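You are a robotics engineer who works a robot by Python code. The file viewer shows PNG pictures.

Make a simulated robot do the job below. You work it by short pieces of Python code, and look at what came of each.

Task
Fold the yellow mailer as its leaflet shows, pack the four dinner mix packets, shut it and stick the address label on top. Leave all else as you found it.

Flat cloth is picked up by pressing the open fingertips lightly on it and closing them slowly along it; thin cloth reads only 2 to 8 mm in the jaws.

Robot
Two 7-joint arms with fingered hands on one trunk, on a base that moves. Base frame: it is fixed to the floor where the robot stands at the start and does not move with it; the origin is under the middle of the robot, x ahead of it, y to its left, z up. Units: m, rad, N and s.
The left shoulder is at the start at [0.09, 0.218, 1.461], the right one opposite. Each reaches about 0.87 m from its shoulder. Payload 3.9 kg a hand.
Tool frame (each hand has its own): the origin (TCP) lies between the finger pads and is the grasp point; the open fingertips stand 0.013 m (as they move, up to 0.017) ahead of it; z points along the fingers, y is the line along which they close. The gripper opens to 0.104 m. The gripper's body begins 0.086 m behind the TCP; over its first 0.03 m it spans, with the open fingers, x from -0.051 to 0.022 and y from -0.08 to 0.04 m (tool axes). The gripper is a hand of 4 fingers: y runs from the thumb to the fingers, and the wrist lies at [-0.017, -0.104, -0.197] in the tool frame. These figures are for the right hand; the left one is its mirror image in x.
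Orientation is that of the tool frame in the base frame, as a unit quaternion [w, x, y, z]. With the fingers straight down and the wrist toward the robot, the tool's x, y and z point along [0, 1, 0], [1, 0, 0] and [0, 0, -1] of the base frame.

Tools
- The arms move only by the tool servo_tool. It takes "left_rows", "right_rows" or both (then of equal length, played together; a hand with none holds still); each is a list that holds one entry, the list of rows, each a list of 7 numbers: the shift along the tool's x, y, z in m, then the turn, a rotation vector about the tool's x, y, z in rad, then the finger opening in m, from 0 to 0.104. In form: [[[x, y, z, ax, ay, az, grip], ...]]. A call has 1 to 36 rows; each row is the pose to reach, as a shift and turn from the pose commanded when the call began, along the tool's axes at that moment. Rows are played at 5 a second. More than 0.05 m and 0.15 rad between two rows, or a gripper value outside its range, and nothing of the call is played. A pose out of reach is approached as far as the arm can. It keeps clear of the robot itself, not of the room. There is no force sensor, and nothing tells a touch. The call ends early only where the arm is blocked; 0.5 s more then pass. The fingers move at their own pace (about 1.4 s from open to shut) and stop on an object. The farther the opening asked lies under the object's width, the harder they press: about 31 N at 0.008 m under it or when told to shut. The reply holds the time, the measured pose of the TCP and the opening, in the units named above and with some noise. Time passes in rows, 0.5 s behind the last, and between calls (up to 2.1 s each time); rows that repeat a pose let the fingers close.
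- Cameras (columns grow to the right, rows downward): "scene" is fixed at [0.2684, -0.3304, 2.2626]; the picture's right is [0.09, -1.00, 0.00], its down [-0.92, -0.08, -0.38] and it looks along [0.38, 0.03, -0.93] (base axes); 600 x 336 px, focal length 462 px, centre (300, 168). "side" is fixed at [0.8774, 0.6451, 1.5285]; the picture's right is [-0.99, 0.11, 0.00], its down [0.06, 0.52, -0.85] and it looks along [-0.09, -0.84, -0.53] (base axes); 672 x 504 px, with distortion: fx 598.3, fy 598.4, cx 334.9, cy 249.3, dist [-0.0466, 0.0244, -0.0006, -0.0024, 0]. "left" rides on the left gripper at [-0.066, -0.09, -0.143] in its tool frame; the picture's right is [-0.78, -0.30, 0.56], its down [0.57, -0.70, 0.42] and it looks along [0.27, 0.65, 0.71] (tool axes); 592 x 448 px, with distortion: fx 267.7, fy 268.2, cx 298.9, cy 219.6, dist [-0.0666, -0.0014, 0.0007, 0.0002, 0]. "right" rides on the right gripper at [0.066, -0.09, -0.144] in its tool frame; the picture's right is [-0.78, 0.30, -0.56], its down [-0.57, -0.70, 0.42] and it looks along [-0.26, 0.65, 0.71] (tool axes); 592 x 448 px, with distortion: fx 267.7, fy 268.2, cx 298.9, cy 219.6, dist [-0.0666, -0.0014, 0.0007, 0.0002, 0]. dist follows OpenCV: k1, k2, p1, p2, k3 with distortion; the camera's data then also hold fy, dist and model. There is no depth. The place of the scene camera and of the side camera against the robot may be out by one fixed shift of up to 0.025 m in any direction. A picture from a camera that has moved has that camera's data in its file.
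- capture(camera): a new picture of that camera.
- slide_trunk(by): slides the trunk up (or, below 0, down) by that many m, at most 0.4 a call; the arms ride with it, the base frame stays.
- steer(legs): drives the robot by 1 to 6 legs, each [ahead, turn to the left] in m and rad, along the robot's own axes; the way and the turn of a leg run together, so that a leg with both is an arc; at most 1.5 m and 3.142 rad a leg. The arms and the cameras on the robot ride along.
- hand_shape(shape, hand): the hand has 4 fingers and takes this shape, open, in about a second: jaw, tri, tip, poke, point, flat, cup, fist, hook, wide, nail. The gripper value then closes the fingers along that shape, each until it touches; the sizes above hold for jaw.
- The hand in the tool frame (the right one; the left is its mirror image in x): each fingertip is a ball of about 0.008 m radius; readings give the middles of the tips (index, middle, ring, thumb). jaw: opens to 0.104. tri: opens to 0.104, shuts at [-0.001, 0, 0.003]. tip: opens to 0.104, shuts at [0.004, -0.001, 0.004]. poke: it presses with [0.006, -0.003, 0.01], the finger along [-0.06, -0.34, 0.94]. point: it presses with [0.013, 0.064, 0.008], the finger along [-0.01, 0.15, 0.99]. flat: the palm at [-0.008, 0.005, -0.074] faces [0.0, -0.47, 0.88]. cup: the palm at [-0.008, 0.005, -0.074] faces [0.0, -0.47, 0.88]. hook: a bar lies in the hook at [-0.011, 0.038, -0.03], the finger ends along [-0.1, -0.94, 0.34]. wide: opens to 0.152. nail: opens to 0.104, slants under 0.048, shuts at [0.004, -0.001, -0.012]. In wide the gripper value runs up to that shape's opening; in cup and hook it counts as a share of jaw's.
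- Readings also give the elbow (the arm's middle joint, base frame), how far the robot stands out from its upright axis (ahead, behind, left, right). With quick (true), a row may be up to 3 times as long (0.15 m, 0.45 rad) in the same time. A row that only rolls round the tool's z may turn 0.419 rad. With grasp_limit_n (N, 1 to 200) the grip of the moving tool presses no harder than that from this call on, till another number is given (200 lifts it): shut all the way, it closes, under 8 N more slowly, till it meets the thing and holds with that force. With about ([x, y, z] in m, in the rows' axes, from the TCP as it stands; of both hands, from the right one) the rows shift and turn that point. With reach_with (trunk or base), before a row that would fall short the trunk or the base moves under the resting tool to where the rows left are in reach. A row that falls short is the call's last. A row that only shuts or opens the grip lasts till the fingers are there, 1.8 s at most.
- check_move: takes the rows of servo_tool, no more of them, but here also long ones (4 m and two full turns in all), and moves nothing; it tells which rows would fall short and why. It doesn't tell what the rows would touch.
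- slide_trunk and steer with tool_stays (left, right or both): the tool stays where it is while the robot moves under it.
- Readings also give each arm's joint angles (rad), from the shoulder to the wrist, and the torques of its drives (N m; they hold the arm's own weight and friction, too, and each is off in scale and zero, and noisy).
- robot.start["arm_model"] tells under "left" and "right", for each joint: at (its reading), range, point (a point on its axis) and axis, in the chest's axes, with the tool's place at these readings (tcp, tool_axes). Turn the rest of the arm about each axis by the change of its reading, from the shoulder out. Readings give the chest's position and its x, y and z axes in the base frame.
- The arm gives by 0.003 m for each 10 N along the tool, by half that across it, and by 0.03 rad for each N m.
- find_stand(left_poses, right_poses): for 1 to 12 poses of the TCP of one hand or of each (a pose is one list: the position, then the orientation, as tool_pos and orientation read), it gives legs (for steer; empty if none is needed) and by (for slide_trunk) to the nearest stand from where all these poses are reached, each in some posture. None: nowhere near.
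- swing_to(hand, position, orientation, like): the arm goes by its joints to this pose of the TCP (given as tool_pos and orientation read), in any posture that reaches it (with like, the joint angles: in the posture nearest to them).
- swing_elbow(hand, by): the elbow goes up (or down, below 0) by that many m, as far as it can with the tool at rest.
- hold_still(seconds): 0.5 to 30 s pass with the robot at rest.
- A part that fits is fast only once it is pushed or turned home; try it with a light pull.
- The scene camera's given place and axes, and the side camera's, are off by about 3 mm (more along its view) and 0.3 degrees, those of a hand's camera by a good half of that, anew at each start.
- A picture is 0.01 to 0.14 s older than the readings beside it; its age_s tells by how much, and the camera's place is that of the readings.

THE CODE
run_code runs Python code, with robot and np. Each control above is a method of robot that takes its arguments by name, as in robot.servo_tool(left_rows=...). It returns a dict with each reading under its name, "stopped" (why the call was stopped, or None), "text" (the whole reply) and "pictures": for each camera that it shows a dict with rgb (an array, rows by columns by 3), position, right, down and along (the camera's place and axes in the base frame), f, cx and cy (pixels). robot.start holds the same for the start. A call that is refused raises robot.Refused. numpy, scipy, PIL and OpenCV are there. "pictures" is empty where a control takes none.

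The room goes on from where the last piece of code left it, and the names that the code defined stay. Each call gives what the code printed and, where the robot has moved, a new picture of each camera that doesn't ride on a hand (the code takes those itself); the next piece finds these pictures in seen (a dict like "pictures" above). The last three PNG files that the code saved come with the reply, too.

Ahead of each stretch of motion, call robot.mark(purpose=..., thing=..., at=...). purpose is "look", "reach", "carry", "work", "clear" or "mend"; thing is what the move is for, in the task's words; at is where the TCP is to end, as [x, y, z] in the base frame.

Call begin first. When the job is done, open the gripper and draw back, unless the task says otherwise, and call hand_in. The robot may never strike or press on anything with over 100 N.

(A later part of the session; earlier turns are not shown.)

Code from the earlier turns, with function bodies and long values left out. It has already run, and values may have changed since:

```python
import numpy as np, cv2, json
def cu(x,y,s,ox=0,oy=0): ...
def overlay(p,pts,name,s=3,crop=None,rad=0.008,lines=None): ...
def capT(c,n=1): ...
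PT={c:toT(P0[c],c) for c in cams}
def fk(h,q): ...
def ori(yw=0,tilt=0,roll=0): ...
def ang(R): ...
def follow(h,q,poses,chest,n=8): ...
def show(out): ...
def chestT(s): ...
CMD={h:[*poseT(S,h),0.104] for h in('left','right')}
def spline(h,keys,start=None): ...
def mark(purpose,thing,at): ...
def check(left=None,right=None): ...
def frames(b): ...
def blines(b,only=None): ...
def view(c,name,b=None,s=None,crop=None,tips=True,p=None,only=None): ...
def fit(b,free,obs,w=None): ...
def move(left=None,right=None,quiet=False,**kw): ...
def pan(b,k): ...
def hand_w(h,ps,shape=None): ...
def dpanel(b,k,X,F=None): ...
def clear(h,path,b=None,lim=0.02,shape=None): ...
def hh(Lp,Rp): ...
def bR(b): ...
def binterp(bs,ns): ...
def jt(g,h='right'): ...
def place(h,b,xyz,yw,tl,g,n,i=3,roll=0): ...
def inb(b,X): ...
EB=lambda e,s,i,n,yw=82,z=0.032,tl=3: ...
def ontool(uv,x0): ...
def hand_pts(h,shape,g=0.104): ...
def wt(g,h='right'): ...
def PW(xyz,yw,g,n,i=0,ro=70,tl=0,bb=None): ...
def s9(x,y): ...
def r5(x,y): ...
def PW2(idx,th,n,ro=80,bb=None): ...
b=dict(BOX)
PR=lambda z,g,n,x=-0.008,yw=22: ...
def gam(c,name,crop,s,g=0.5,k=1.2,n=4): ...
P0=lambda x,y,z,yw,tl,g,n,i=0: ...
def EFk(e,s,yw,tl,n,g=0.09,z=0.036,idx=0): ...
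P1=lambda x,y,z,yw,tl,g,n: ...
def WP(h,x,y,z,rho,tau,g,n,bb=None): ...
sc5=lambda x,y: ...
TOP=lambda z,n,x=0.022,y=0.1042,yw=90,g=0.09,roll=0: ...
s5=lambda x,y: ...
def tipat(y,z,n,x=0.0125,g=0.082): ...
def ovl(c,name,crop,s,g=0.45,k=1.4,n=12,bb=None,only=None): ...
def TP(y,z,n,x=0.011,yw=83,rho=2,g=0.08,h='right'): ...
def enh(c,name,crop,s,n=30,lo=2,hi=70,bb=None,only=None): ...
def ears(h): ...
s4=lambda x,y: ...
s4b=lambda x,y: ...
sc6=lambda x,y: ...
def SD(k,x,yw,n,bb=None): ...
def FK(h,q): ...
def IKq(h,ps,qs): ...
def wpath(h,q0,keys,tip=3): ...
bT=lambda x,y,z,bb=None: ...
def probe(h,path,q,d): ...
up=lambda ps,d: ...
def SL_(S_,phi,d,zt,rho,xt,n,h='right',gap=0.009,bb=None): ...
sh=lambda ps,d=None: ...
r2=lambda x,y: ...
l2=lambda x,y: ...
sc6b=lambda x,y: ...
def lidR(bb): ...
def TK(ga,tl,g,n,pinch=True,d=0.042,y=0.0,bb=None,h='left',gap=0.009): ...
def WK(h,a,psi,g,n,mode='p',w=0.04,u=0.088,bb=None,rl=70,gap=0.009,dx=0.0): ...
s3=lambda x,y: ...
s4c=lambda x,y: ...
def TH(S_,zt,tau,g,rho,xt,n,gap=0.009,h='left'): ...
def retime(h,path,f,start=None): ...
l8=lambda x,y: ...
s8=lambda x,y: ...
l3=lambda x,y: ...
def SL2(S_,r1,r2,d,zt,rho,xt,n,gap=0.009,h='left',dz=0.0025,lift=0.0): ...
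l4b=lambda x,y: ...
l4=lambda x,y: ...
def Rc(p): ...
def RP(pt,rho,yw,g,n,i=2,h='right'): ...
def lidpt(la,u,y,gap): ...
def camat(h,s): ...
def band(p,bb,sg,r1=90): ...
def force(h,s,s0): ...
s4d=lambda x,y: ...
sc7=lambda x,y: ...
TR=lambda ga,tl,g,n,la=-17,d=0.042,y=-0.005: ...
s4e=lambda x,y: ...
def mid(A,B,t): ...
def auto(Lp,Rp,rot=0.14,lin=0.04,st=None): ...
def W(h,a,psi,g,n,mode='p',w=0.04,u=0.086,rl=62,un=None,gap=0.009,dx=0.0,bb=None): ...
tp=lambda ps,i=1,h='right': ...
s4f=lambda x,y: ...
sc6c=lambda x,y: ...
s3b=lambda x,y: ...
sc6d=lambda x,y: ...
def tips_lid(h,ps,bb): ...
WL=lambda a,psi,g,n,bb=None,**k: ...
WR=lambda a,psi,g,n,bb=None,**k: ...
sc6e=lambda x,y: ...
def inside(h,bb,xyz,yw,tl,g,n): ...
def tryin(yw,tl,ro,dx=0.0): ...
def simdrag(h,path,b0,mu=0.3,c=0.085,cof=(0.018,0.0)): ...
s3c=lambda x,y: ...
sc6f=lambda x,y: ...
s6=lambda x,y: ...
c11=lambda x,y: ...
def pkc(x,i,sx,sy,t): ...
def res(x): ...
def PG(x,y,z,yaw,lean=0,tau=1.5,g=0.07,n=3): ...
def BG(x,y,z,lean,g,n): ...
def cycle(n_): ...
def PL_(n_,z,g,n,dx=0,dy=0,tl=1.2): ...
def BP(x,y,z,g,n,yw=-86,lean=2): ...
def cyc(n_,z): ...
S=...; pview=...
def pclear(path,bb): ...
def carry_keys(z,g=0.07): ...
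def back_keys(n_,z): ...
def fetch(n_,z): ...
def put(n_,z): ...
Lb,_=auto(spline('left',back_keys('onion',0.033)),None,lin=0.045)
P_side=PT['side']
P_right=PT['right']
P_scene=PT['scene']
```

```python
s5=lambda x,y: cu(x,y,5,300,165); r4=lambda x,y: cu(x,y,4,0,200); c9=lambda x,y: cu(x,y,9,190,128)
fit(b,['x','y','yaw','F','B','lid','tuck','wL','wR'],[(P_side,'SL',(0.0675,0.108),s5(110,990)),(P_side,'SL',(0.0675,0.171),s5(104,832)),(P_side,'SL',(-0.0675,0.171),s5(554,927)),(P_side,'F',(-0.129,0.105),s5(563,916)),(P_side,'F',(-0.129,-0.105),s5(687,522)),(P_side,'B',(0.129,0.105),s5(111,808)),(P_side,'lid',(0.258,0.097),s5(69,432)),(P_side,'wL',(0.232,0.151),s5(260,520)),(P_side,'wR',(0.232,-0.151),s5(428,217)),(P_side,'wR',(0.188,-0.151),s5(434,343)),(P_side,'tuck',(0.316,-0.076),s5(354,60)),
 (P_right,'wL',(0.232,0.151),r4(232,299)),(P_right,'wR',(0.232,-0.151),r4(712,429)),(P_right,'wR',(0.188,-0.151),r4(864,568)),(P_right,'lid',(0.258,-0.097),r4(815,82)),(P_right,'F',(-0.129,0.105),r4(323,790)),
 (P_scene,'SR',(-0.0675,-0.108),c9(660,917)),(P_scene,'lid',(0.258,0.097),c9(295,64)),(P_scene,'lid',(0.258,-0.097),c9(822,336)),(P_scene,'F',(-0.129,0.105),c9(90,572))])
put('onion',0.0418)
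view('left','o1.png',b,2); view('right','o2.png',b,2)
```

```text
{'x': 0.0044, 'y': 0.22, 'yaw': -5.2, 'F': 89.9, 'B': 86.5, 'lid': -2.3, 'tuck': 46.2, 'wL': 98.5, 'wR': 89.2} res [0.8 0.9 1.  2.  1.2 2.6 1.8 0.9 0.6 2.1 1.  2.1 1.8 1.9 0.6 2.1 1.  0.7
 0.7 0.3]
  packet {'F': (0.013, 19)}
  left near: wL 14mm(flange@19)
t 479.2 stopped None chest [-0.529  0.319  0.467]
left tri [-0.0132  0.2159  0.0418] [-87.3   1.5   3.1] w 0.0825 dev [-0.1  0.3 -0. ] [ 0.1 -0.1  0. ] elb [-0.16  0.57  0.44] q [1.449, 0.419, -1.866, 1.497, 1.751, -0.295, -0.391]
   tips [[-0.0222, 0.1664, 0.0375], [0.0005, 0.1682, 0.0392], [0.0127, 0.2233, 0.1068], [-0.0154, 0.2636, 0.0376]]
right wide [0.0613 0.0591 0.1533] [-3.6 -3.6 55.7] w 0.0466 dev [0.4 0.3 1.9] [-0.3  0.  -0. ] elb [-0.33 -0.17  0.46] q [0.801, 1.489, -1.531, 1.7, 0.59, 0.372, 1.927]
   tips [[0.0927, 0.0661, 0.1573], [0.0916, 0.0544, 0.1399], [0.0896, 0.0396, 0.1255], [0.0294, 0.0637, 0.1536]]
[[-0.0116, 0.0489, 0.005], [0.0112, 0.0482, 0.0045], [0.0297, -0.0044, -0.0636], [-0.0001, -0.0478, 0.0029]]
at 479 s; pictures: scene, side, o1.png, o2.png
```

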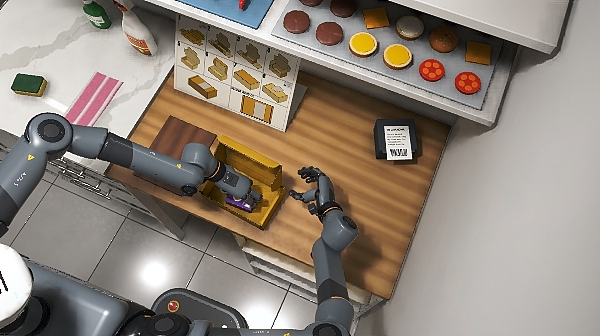

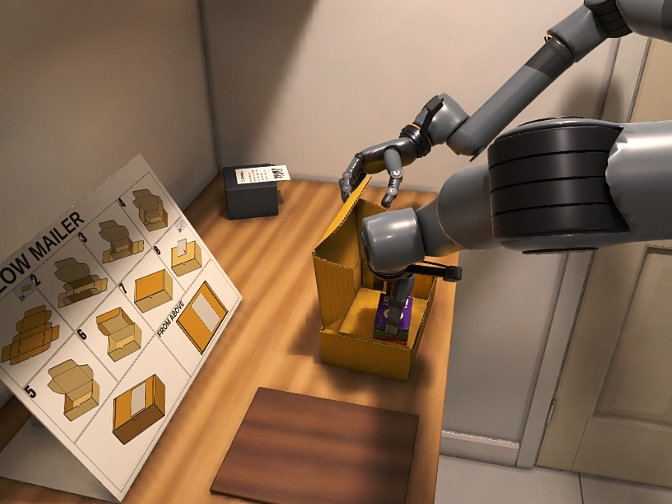

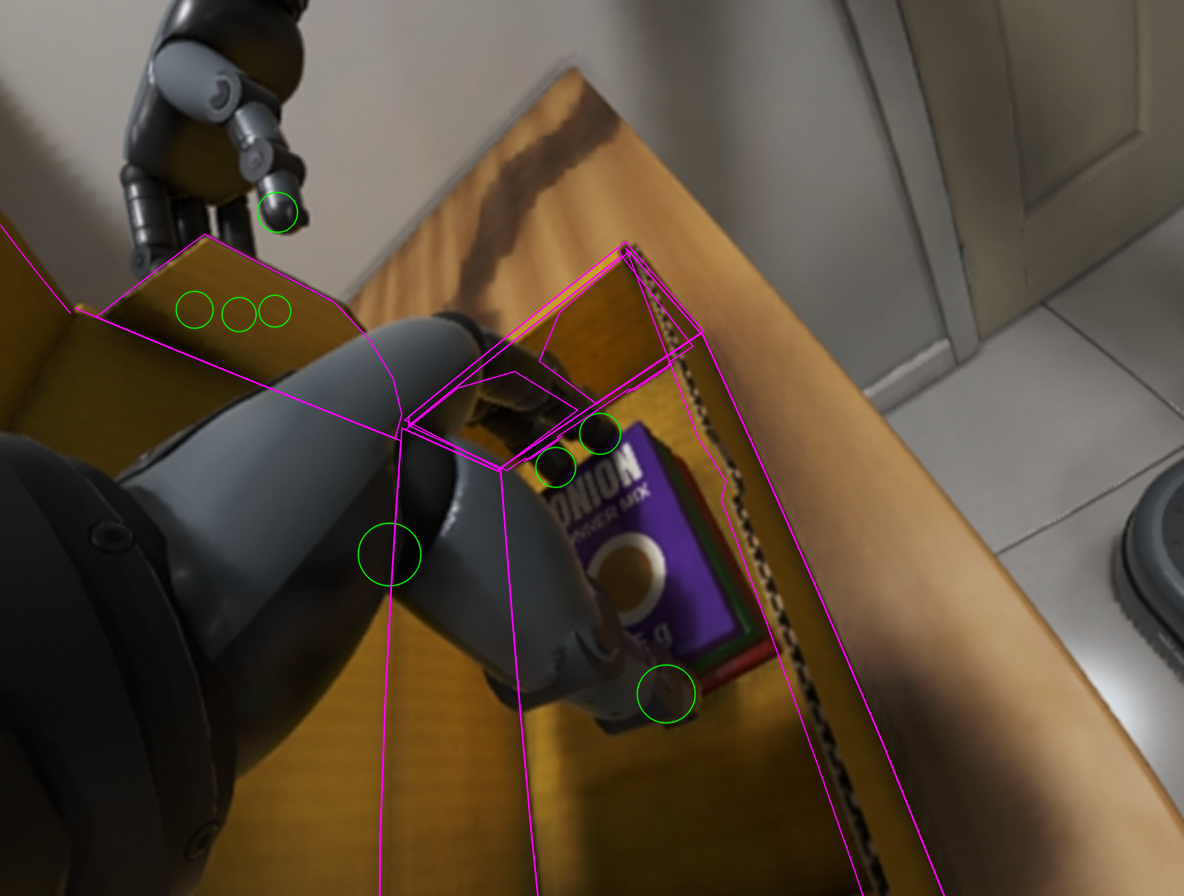

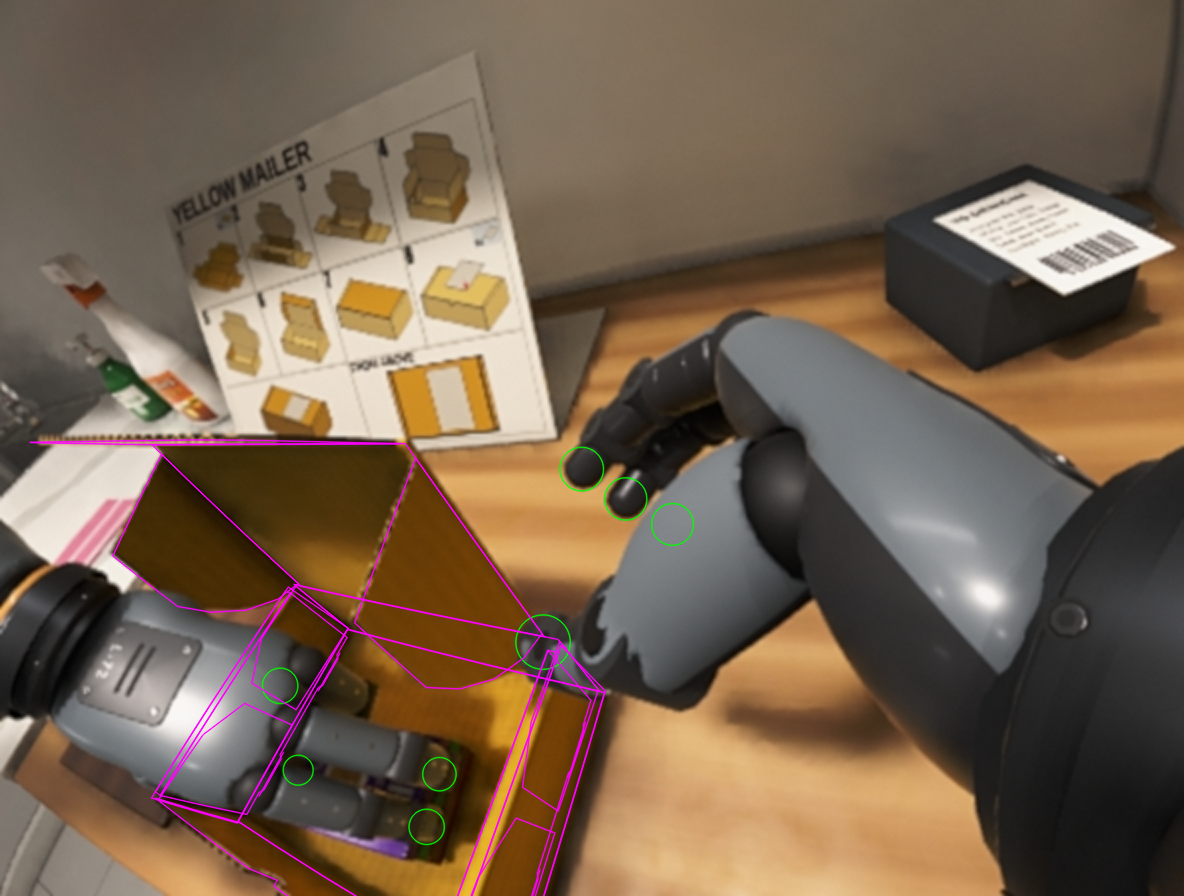

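```python
b.update(x=0.0045,y=0.22,yaw=-4.9,F=88.6,B=88.5,lid=-4.6,tuck=46,wL=96,wR=90)
cp,cR=chestT(S)
def LB(la,ga,bb=None):
    bb=bb or b; return dict(bb,lid=la+90-bb['B'],tuck=ga)
def CL(h,la,ga,d,n,tl=None,g=None,u=0.095,fg=0.003,y=0.0,tg=0.0,bb=None):
    """thumb on the tuck's outer face, fingertips over the lid"""
    b_=LB(la,ga,bb); ht,dv,nt,_=pan(b_,'tuck'); hl,du,nl,_=pan(b_,'lid'); Y=bR(b_)[:,1]
    T_=ht+d*dv+(0.0093+tg)*nt+y*Y; F_=hl+u*du+(0.0093+fg)*nl+y*Y; v=bR(b_).T@(F_-T_)
    if g is None: g=np.linalg.norm(v)-0.016
    if tl is None: tl=np.degrees(np.arctan2(v[2],v[0]))+np.degrees(0.002/(g+0.016))
    R=bR(b_)@ori(0,tl); return (T_-R@jt(g,h)[3],R,float(g),n),b_
for a in[(44,60,0.037),(50,80,0.039),(53,98,0.039),(55,112,0.038),(68,110,0.036)]:
    ps,b_=CL('right',*a,1); print(a,inb(b,ps[0]).round(3),ang(ps[1]),round(ps[2],3),end=''); clear('right',[ps],b_,0.012)
def armline(h,q):
    P=fk(h,q)[2]@cR.T+cp; return [P[1],P[3],P[5],FK(h,q)[0]]
ps,b_=CL('right',55,108,0.038,1)
qR=IKq('right',ps,np.array([0.5,0.95,-1.2,2.0,-0.3,-1.2,1.7]))
bsL=place('left',b,(0.090,0.04,0.036),-84,0,0.08,1,None)
qL=IKq('left',bsL,np.array(S['left_joint angles'])); print(qR.round(2),qL.round(2)); clear('left',[bsL],b_)
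overlay(capT('side'),[],'o1.png',2,None,lines=blines(b_,['lid','tuck','F','wL','SL'])+[armline('right',qR),armline('left',qL)])
ps,b_=CL('left',55,108,0.038,1)
qL2=IKq('left',ps,np.array([0.8,0.5,-1.5,1.7,0.1,-1.0,1.7]))
bsR=place('right',b,(0.082,-0.01,0.04),38,0,0.004,1,None,52)
qR2=IKq('right',bsR,np.array(S['right_joint angles'])); print(qL2.round(2),qR2.round(2)); clear('right',[bsR],b_)
overlay(capT('side'),[],'o2.png',2,None,lines=blines(b_,['lid','tuck','F','wL','SL'])+[armline('right',qR2),armline('left',qL2)])
```

```text
(44, 60, 0.037) [-0.024 -0.     0.152] [ -4.9 -11.2   0. ] 0.056  right near: lid 3mm(itip@0), tuck 0mm(ttip@0)
(50, 80, 0.039) [-0.032  0.     0.135] [-4.9  6.2 -0. ] 0.054  right near: lid 3mm(itip@0), tuck 0mm(ttip@0)
(53, 98, 0.039) [-0.032  0.     0.125] [-4.9 18.9  0. ] 0.048  right near: lid 3mm(itip@0), tuck 0mm(ttip@0)
(55, 112, 0.038) [-0.03  -0.     0.119] [-4.9 27.9  0. ] 0.042  right near: lid 3mm(itip@0), tuck 0mm(ttip@0)
(68, 110, 0.036) [-0.041 -0.     0.097] [-4.9 38.3  0. ] 0.042  right near: F 8mm(ttip@0), lid 3mm(itip@0), tuck 0mm(ttip@0)
[ 0.43  0.93 -1.28  2.13 -0.47 -1.36  1.72] [ 1.26  0.05 -1.35  0.5   2.04 -0.92 -1.21]
  left near: B 5mm(tm@0), lid 5mm(tm@0), eBL 11mm(tm@0), SL 12mm(tm@0), rL 11mm(tm@0), IL 11mm(tm@0), wL 8mm(tm@0)
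[ 0.87  0.36 -1.57  1.76 -0.27 -1.45  1.75] [ 1.    0.67 -1.91  0.68  0.31  1.    2.01]
  right near: table 8mm(rtip@0), B -12mm(tm@0), lid -11mm(tm@0), rR 19mm(tp@0), IR 19mm(tp@0), wR 14mm(tp@0)
at 479 s; pictures: o1.png, o2.png
```

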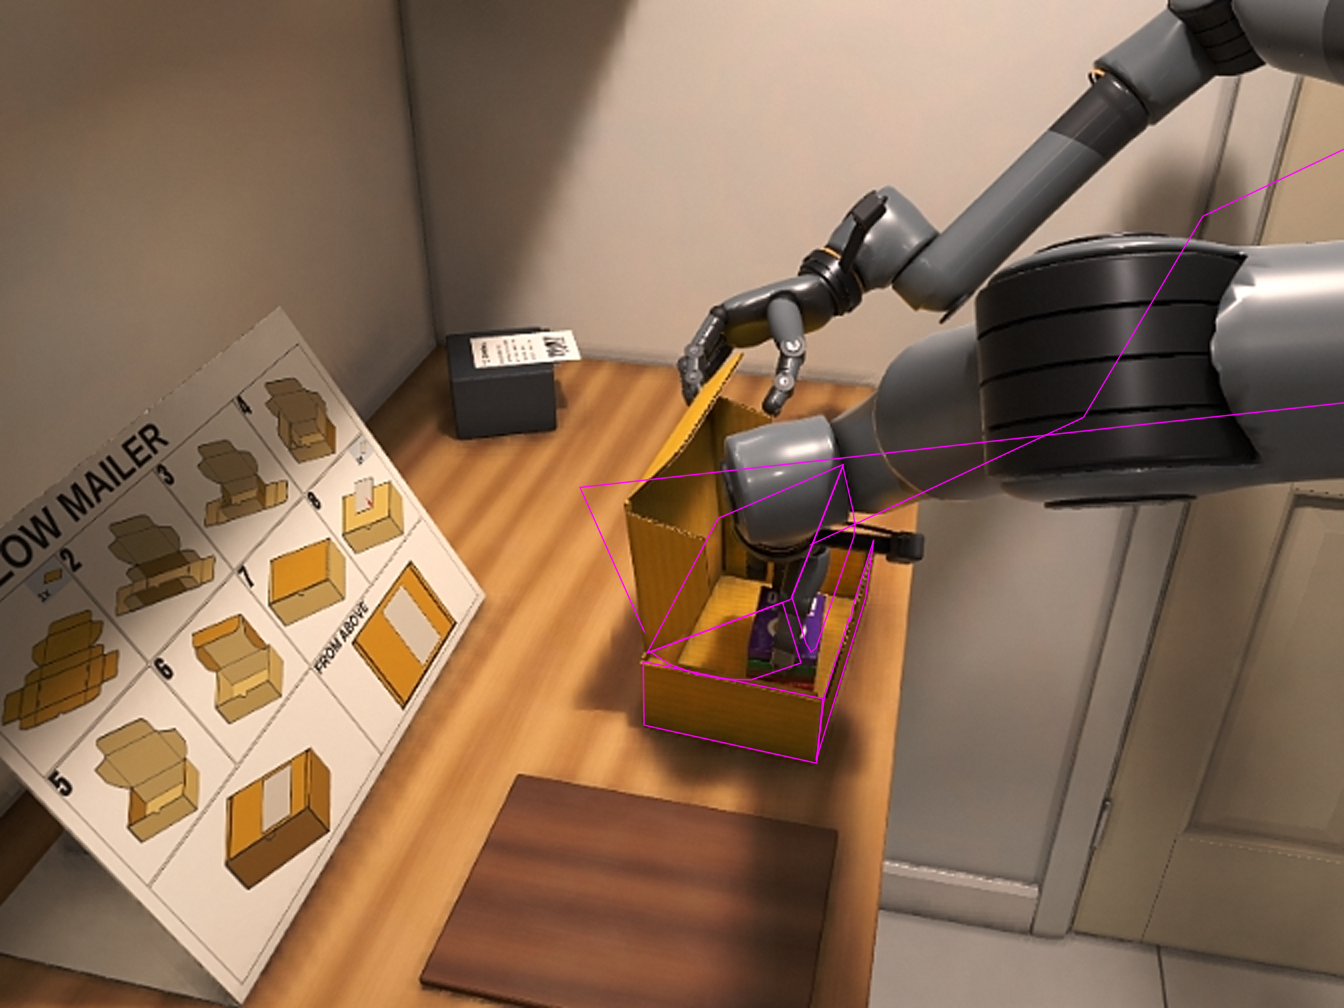

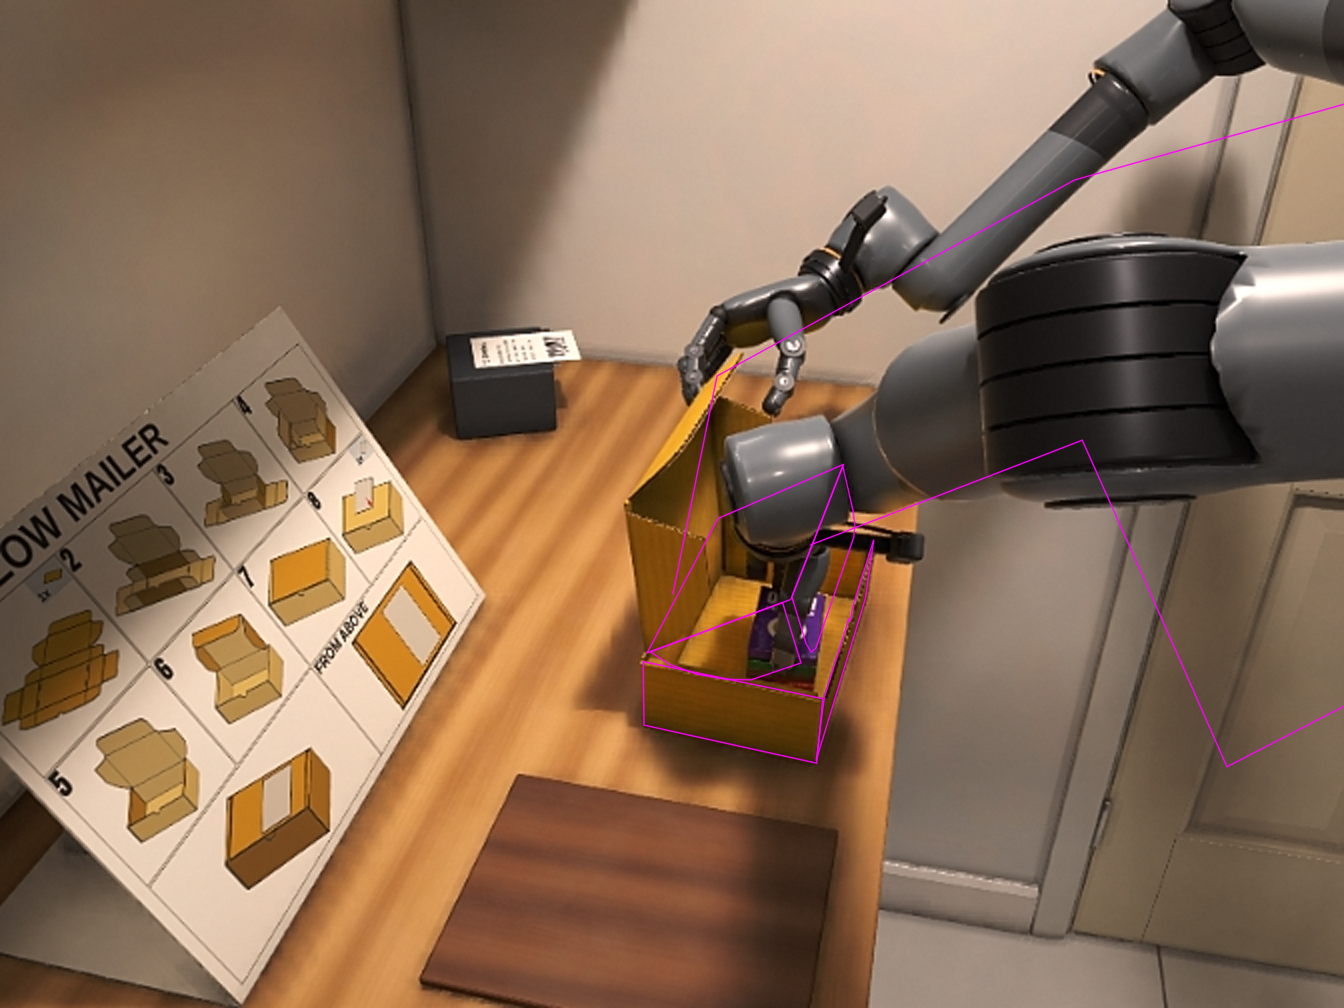

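```python
pl,Rl_,gl=CMD['left'][:3]; pr,Rr,gr=CMD['right'][:3]; ql=np.array(S['left_joint angles']); qn=np.array(S['right_joint angles'])
for yw,ro,g in[(12,60,0.09),(18,60,0.08)]:
    bsR=place('right',b,(0.0795,-0.014,0.045),yw,0,g,1,3,ro); N_,X_,r_=hand_w('right',bsR)
    print(yw,IKq('right',bsR,qn).round(2),[(N_[i],round(d*1000)) for i,d in enumerate(dpanel(b,'B',X_,frames(b))-r_) if d<0.02],end=''); clear('right',[bsR],b)
bsR=place('right',b,(0.0805,-0.014,0.045),17,0,0.08,3,3,60)
Rp=[CMD['right'][:3]]*4+spline('right',[(pr+np.array([0.055,-0.004,-0.02]),mid(Rr,bsR[1],0.3),0.06,5),(bsR[0]+np.array([0.018,-0.06,0.022]),mid(Rr,bsR[1],0.85),0.078,6),(bsR[0]+np.array([0.008,-0.004,0.002]),bsR[1],0.08,5),bsR])
Y0=-0.012
st_=CL('left',-6,46,0.034,2,-11,0.058,y=Y0,tg=0.004)[0]
R0_=BP(0,0,0,0,0,-82,3)[1]
Lk=[BP(-0.017,-0.006,0.043,0.092,2,-82,3),BP(-0.030,-0.004,0.105,0.09,3,-76,3),(bT(-0.035,-0.008,0.20),mid(R0_,st_[1],0.45),0.06,5),(bT(0.015,Y0,0.27),mid(R0_,st_[1],0.85),0.058,5),(st_[0]+np.array([-0.004,0,0.036]),st_[1],0.058,4),st_]
Lp=spline('left',Lk); Lp,Rp=auto(Lp,Rp,lin=0.045)
KC=[CL('left',10,54,0.034,4,-11,0.058,y=Y0),CL('left',28,57,0.035,4,-11,0.058,y=Y0),CL('left',44,60,0.037,4,y=Y0)]
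Lf=spline('left',[k[0] for k in KC],start=Lp[-1]); bs=binterp([b]+[k[1] for k in KC],[k[0][3] for k in KC])
check(Lp+Lf,Rp); clear('left',Lp[3:-1],b); clear('right',Rp,b); clear('left',Lf,bs); hh(Lp+Lf,Rp)
show(follow('left',ql,[x[:2] for x in Lp+Lf],chestT(S),2)[::4]); show(follow('right',qn,[x[:2] for x in Rp],chestT(S),2)[::6]); print(len(Lp))
```

```text
12 [ 0.9   0.78 -1.69  0.97  0.6   0.6   1.92] [('ttip', 3), ('td', 4), ('tm', 6), ('tp', 17)]  right near: table 8mm(rtip@0), B 3mm(ttip@0), lid 6mm(tm@0), tuck 17mm(cam@0), SR 20mm(flange@0), wR 2mm(cam@0)
18 [ 0.93  0.71 -1.77  0.82  0.54  0.75  2.  ] [('ttip', 3), ('td', 4), ('tm', 5), ('tp', 18)]  right near: table 8mm(rtip@0), B 3mm(ttip@0), lid 5mm(tm@0), tuck 16mm(cam@0), wR 6mm(cam@0)
left n 35 steps [0.028 0.13 ]
  err 0.000 ymin 0.22 marg 0.52
  q [ 1.67  0.4  -1.8   1.75  1.1  -1.07  1.77] err 0.000 elb [-0.16  0.54  0.51] wr [-0.08  0.23  0.37] ymin 0.23 marg 0.76 j4
right n 35 steps [0.025 0.031]
  err 0.000 ymin -0.17 marg 0.70
  q [ 0.92  0.72 -1.74  0.84  0.52  0.73  2.  ] err 0.000 elb [-0.21 -0.03  0.34] wr [0.07 0.01 0.13] ymin -0.03 marg 0.80 j4
every row is in reach
left 
  left near: tuck 4mm(ttip@17)
  right near: table 8mm(rtip@22), B 4mm(ttip@22), lid 6mm(tm@22), tuck 15mm(cam@20), wR 5mm(cam@22)
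  left near: tuck -0mm(ttip@5), lid 3mm(mtip@11)
  hand-hand (np.float64(0.071), 'ipip', 'cam', 32)
  q [ 1.44  0.41 -1.85  1.48  1.76 -0.31 -0.41] err 0.000 elb [-0.16  0.57  0.44] wr [-0.01  0.33  0.24] ymin 0.29 marg 0.71 j3
  q [ 1.66  0.52 -2.02  1.73  1.3  -0.16  0.3 ] err 0.000 elb [-0.16  0.58  0.51] wr [-0.04  0.33  0.3 ] ymin 0.29 marg 0.55 j3
  q [ 1.62  0.65 -1.78  1.91  1.03 -0.6   0.89] err 0.000 elb [-0.17  0.62  0.52] wr [-0.07  0.31  0.38] ymin 0.28 marg 0.60 j4
  q [ 1.75  0.6  -1.66  1.87  1.2  -0.95  1.28] err 0.000 elb [-0.17  0.59  0.55] wr [-0.07  0.27  0.46] ymin 0.25 marg 0.64 j4
  q [ 1.78  0.41 -1.63  1.48  1.37 -1.1   1.34] err 0.000 elb [-0.16  0.53  0.55] wr [0.   0.23 0.48] ymin 0.23 marg 0.81 j2
  q [ 1.71  0.25 -1.67  1.19  1.39 -1.07  1.27] err 0.000 elb [-0.16  0.5   0.51] wr [0.05 0.22 0.44] ymin 0.22 marg 0.65 j2
  q [ 1.72  0.29 -1.68  1.31  1.35 -1.07  1.36] err 0.000 elb [-0.16  0.51  0.52] wr [0.03 0.22 0.43] ymin 0.22 marg 0.70 j2
  q [ 1.72  0.39 -1.73  1.58  1.25 -1.08  1.57] err 0.000 elb [-0.16  0.53  0.52] wr [-0.03  0.23  0.41] ymin 0.23 marg 0.79 j2
  q [ 1.69  0.4  -1.78  1.72  1.13 -1.07  1.73] err 0.000 elb [-0.16  0.54  0.52] wr [-0.07  0.23  0.38] ymin 0.23 marg 0.79 j3
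  q [ 0.8   1.49 -1.54  1.69  0.59  0.38  1.93] err 0.000 elb [-0.33 -0.17  0.46] wr [-0.05 -0.11  0.25] ymin -0.17 marg 0.83 j4
  q [ 0.9   1.37 -1.63  1.48  0.52  0.5   2.03] err 0.000 elb [-0.3  -0.15  0.44] wr [-0.01 -0.11  0.24] ymin -0.16 marg 0.93 j3
  q [ 0.95  0.92 -1.76  0.9   0.5   0.78  2.09] err 0.000 elb [-0.22 -0.07  0.37] wr [ 0.06 -0.08  0.18] ymin -0.10 marg 0.80 j3
  q [ 0.93  0.69 -1.77  0.75  0.53  0.78  2.04] err 0.000 elb [-0.21 -0.02  0.34] wr [0.08 0.   0.13] ymin -0.03 marg 0.71 j4
23
at 479 s; pictures: scene, side
```

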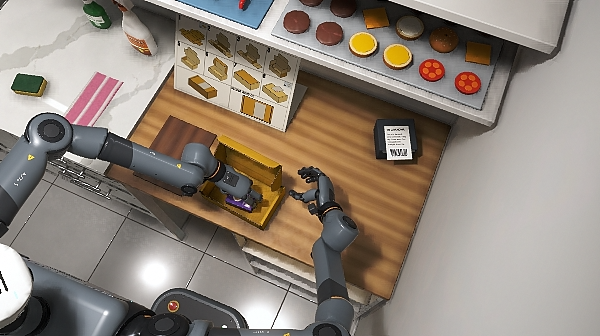

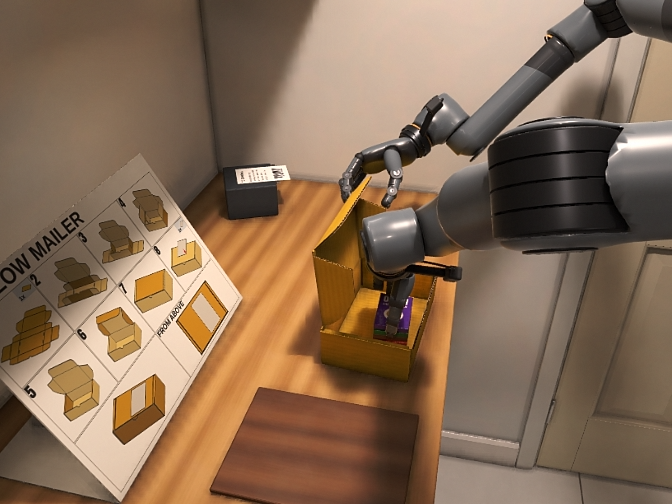

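```python
bsR=place('right',b,(0.0800,-0.028,0.045),16,0,0.08,3,3,60)
Rp=[CMD['right'][:3]]*4+spline('right',[(pr+np.array([0.055,-0.008,-0.02]),mid(Rr,bsR[1],0.3),0.06,5),(bsR[0]+np.array([0.018,-0.05,0.022]),mid(Rr,bsR[1],0.85),0.078,6),(bsR[0]+np.array([0.008,-0.004,0.002]),bsR[1],0.08,5),bsR])
Y0=-0.028
st_=CL('left',-6,46,0.034,2,-11,0.058,y=Y0,tg=0.004)[0]
Lk=[BP(-0.017,-0.006,0.043,0.092,2,-82,3),BP(-0.030,-0.004,0.105,0.09,3,-76,3),(bT(-0.035,-0.012,0.20),mid(R0_,st_[1],0.45),0.06,5),(bT(0.015,Y0,0.27),mid(R0_,st_[1],0.85),0.058,5),(st_[0]+np.array([-0.004,0,0.036]),st_[1],0.058,4),st_]
Lp=spline('left',Lk); Lp,Rp=auto(Lp,Rp,lin=0.045)
check(Lp,Rp); c=[clear('left',Lp[3:-3],b),clear('right',Rp[:-2],b)]; clear('right',Rp[-1:],b); hh(Lp,Rp)
if min([v[0] for x in c for v in x.values()]+[1])>0.006:
    mark('reach','yellow mailer: lid, to shut it',Lp[-1][0])
    r=move(Lp,Rp)
    view('left','o1.png',b,2); view('right','o2.png',b,2); ovl('side','o3.png',(250,110,480,400),4,g=0.8,k=1.2,n=4)
```

```text
left n 23 steps [0.028 0.13 ]
  err 0.000 ymin 0.20 marg 0.52
  q [ 1.71  0.19 -1.66  1.12  1.4  -1.08  1.27] err 0.000 elb [-0.16  0.48  0.51] wr [0.05 0.21 0.43] ymin 0.20 marg 0.59 j2
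right n 23 steps [0.025 0.029]
  err 0.000 ymin -0.17 marg 0.73
  q [ 0.91  0.76 -1.73  0.86  0.52  0.73  1.99] err 0.000 elb [-0.22 -0.04  0.34] wr [ 0.06 -0.    0.13] ymin -0.04 marg 0.83 j4
every row is in reach
left 
  left near: tuck 4mm(rpip@6)
  right near: table 9mm(rtip@20), B 8mm(ttip@20), lid 10mm(tm@20)
  right near: table 8mm(rtip@0), B 3mm(ttip@0), lid 5mm(tm@0), wR 17mm(tp@0)
  hand-hand (np.float64(0.087), 'rpip', 'ttip', 3)
at 479 s; pictures: scene, side
```

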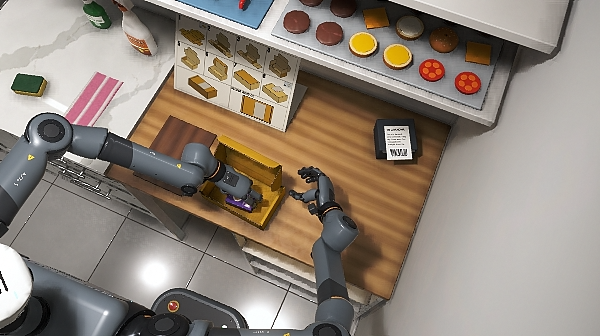

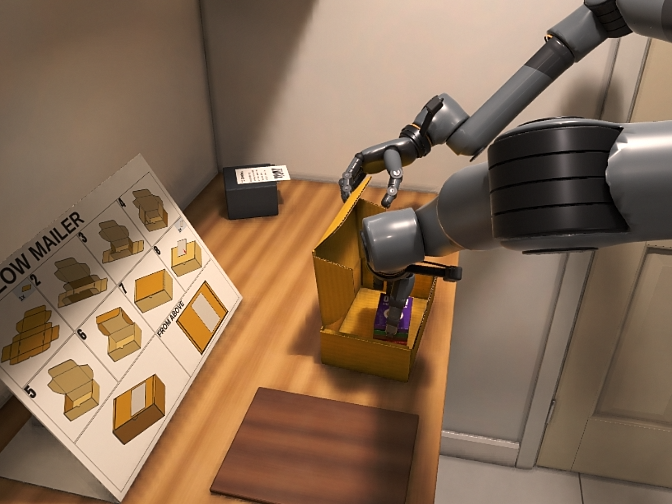

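```python
Rp=[CMD['right'][:3]]*4+spline('right',[(pr+np.array([0.055,-0.008,-0.02]),mid(Rr,bsR[1],0.3),0.06,5),(bsR[0]+np.array([0.018,-0.05,0.022]),mid(Rr,bsR[1],0.85),0.078,6),(bsR[0]+np.array([0.008,-0.004,0.002]),bsR[1],0.08,5),bsR])
Lk=[BP(-0.017,-0.006,0.043,0.092,2,-82,3),BP(-0.032,-0.004,0.105,0.09,3,-76,3),(bT(-0.046,-0.012,0.208),mid(R0_,st_[1],0.42),0.056,5),(bT(0.008,Y0,0.274),mid(R0_,st_[1],0.85),0.058,5),(st_[0]+np.array([-0.004,0,0.036]),st_[1],0.058,4),st_]
Lp=spline('left',Lk); Lp,Rp=auto(Lp,Rp,lin=0.045)
check(Lp,Rp); c=[clear('left',Lp[3:-3],b),clear('right',Rp[:-2],b)]
if min([v[0] for x in c for v in x.values()]+[1])>0.006:
    mark('reach','yellow mailer: lid, to shut it',Lp[-1][0])
    r=move(Lp,Rp)
    view('left','o1.png',b,2); view('right','o2.png',b,2); ovl('side','o3.png',(250,110,480,400),4,g=0.8,k=1.2,n=4)
```

```text
left n 23 steps [0.031 0.14 ]
  err 0.000 ymin 0.20 marg 0.53
  q [ 1.72  0.19 -1.67  1.12  1.4  -1.07  1.27] err 0.000 elb [-0.16  0.48  0.51] wr [0.05 0.21 0.43] ymin 0.20 marg 0.59 j2
right n 23 steps [0.025 0.029]
  err 0.000 ymin -0.17 marg 0.73
  q [ 0.91  0.76 -1.73  0.86  0.52  0.73  1.99] err 0.000 elb [-0.22 -0.04  0.34] wr [ 0.06 -0.    0.13] ymin -0.04 marg 0.83 j4
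every row is in reach
left 
  left near: tuck 13mm(ttip@16)
  right near: table 9mm(rtip@20), B 8mm(ttip@20), lid 10mm(tm@20)
t 484.3 stopped None chest [-0.528  0.319  0.469]
left tri [0.1071 0.1823 0.2219] [ -5.2 -10.8   0.3] w 0.0573 dev [-1.3 -0.6 -0.3] [ 0.2 -0.3 -0.3] elb [-0.16  0.49  0.5 ] q [1.667, 0.206, -1.606, 1.155, 1.316, -1.112, 1.272]
   tips [[0.1401, 0.1692, 0.2114], [0.1436, 0.1909, 0.2113], [0.114, 0.2119, 0.2763], [0.0697, 0.1861, 0.2263]]
right wide [0.1288 0.1931 0.0472] [11.2 -0.2 59.7] w 0.0788 dev [-0.3 -0.2  1.5] [-0.3  0.2  0.1] elb [-0.22 -0.04  0.34] q [0.897, 0.761, -1.709, 0.871, 0.497, 0.712, 2.0]
   tips [[0.1733, 0.2116, 0.0546], [0.177, 0.2003, 0.0352], [0.1792, 0.1858, 0.0177], [0.0811, 0.1865, 0.0456]]
at 484 s; pictures: scene, side, o1.png, o2.png, o3.png
```

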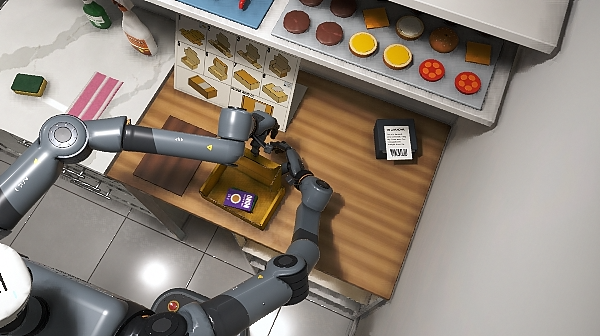

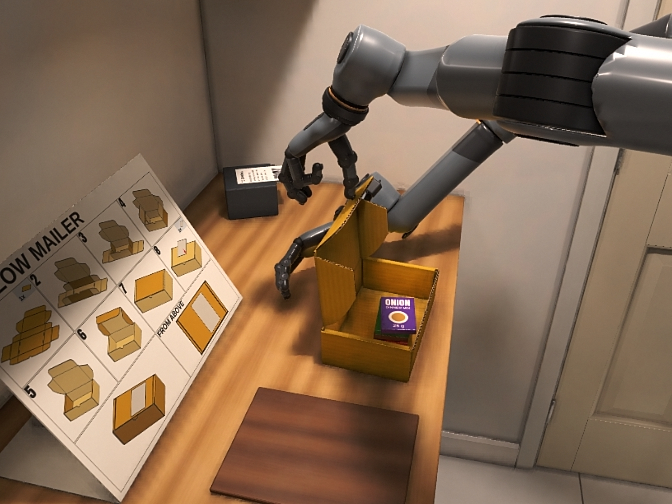

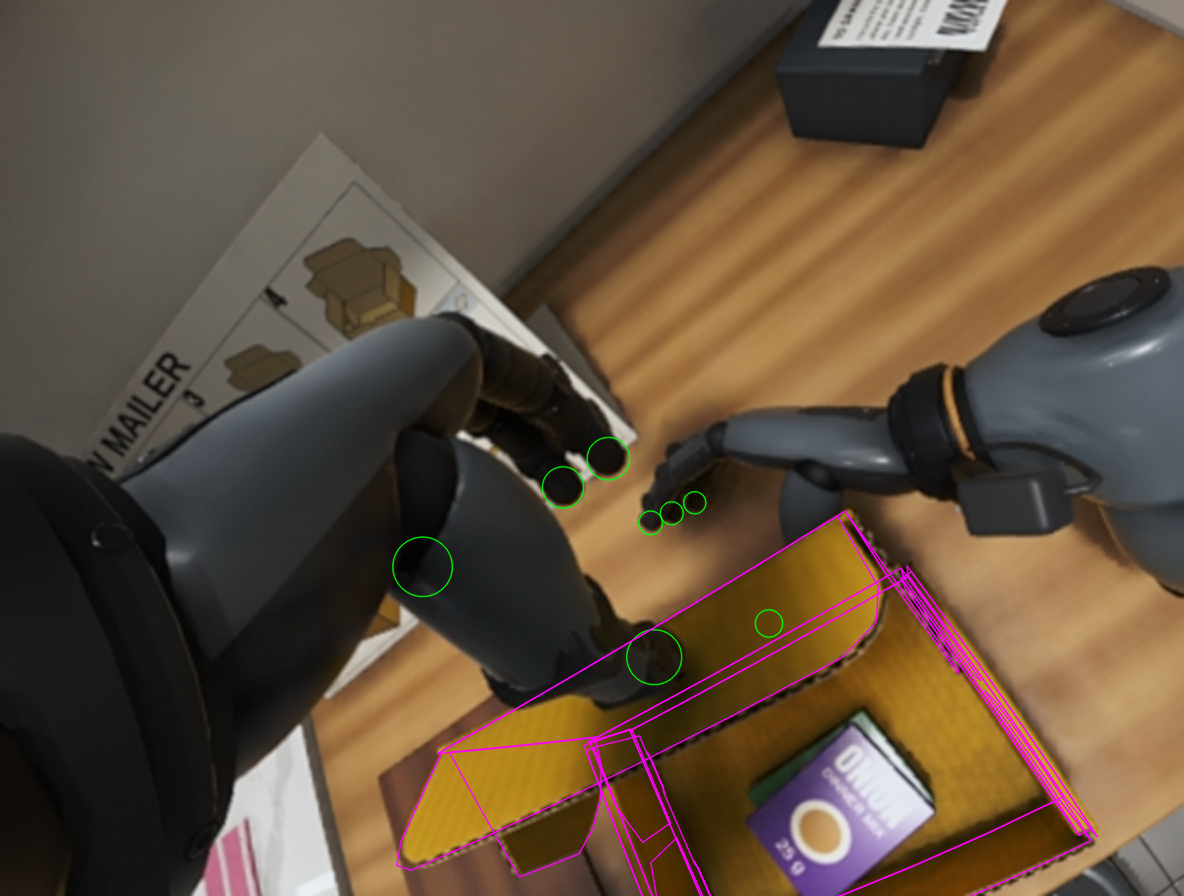

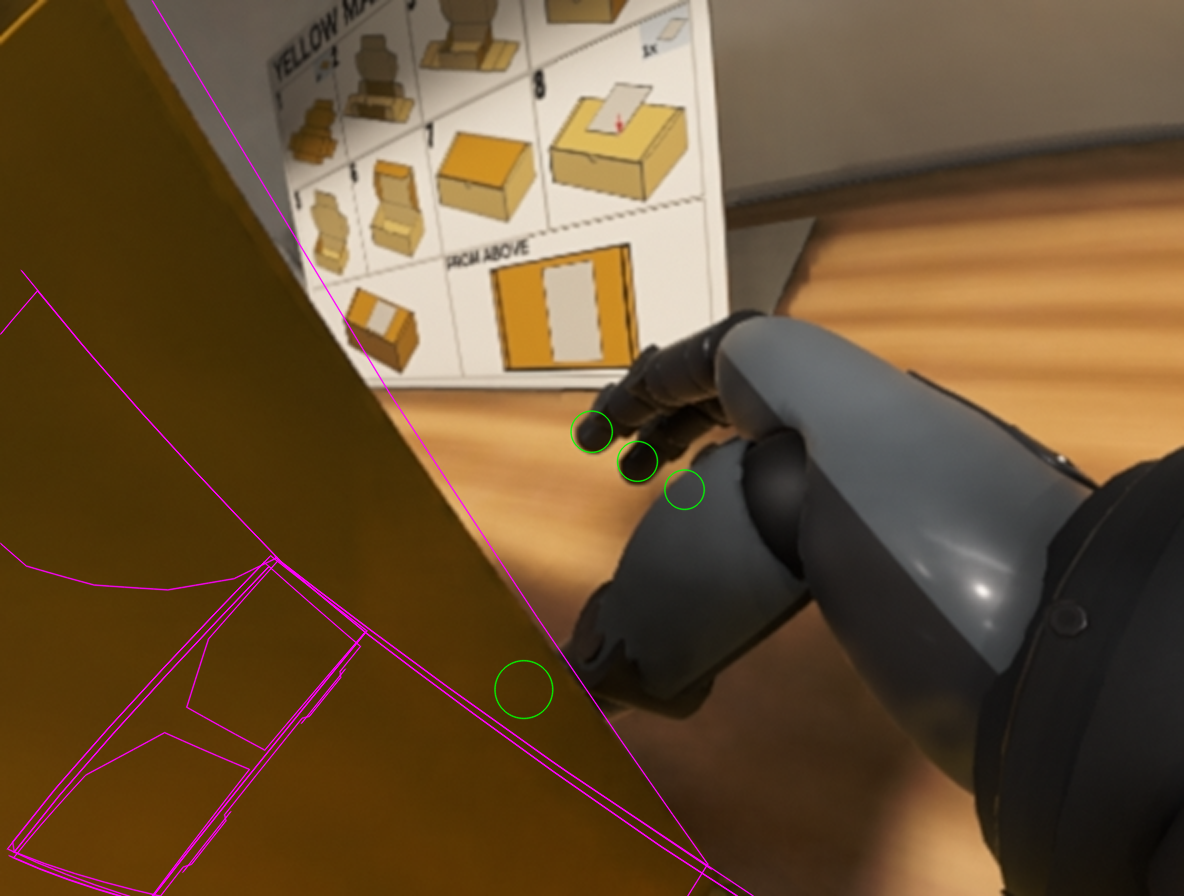

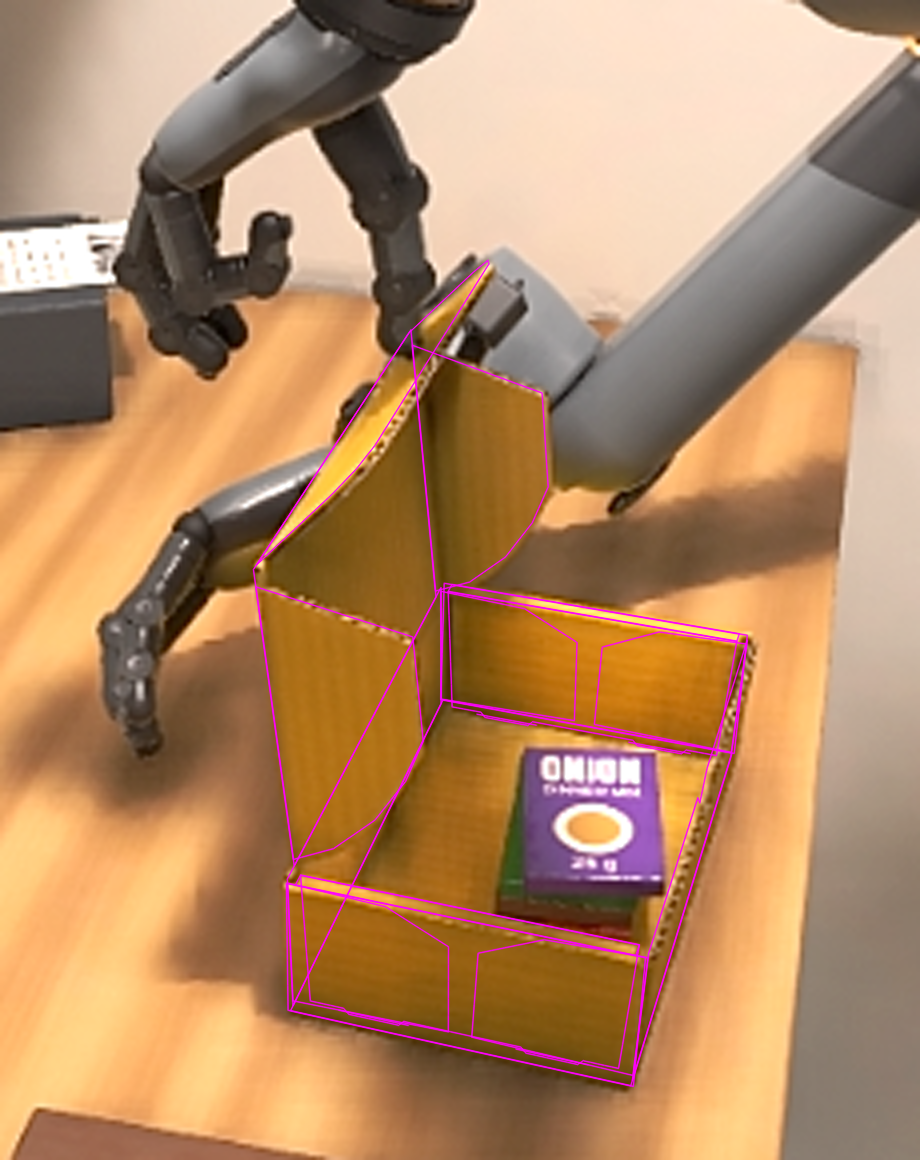

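```python
gam('side','o1.png',(355,275,445,365),10,g=0.7,k=1.15,n=12)
gam('scene','o2.png',(205,175,275,230),14,g=0.7,k=1.15,n=12)
gam('left','o3.png',(355,335,505,448),6,g=0.6,k=1.2,n=12)
```

```text
at 484 s; pictures: o1.png, o2.png, o3.png
```

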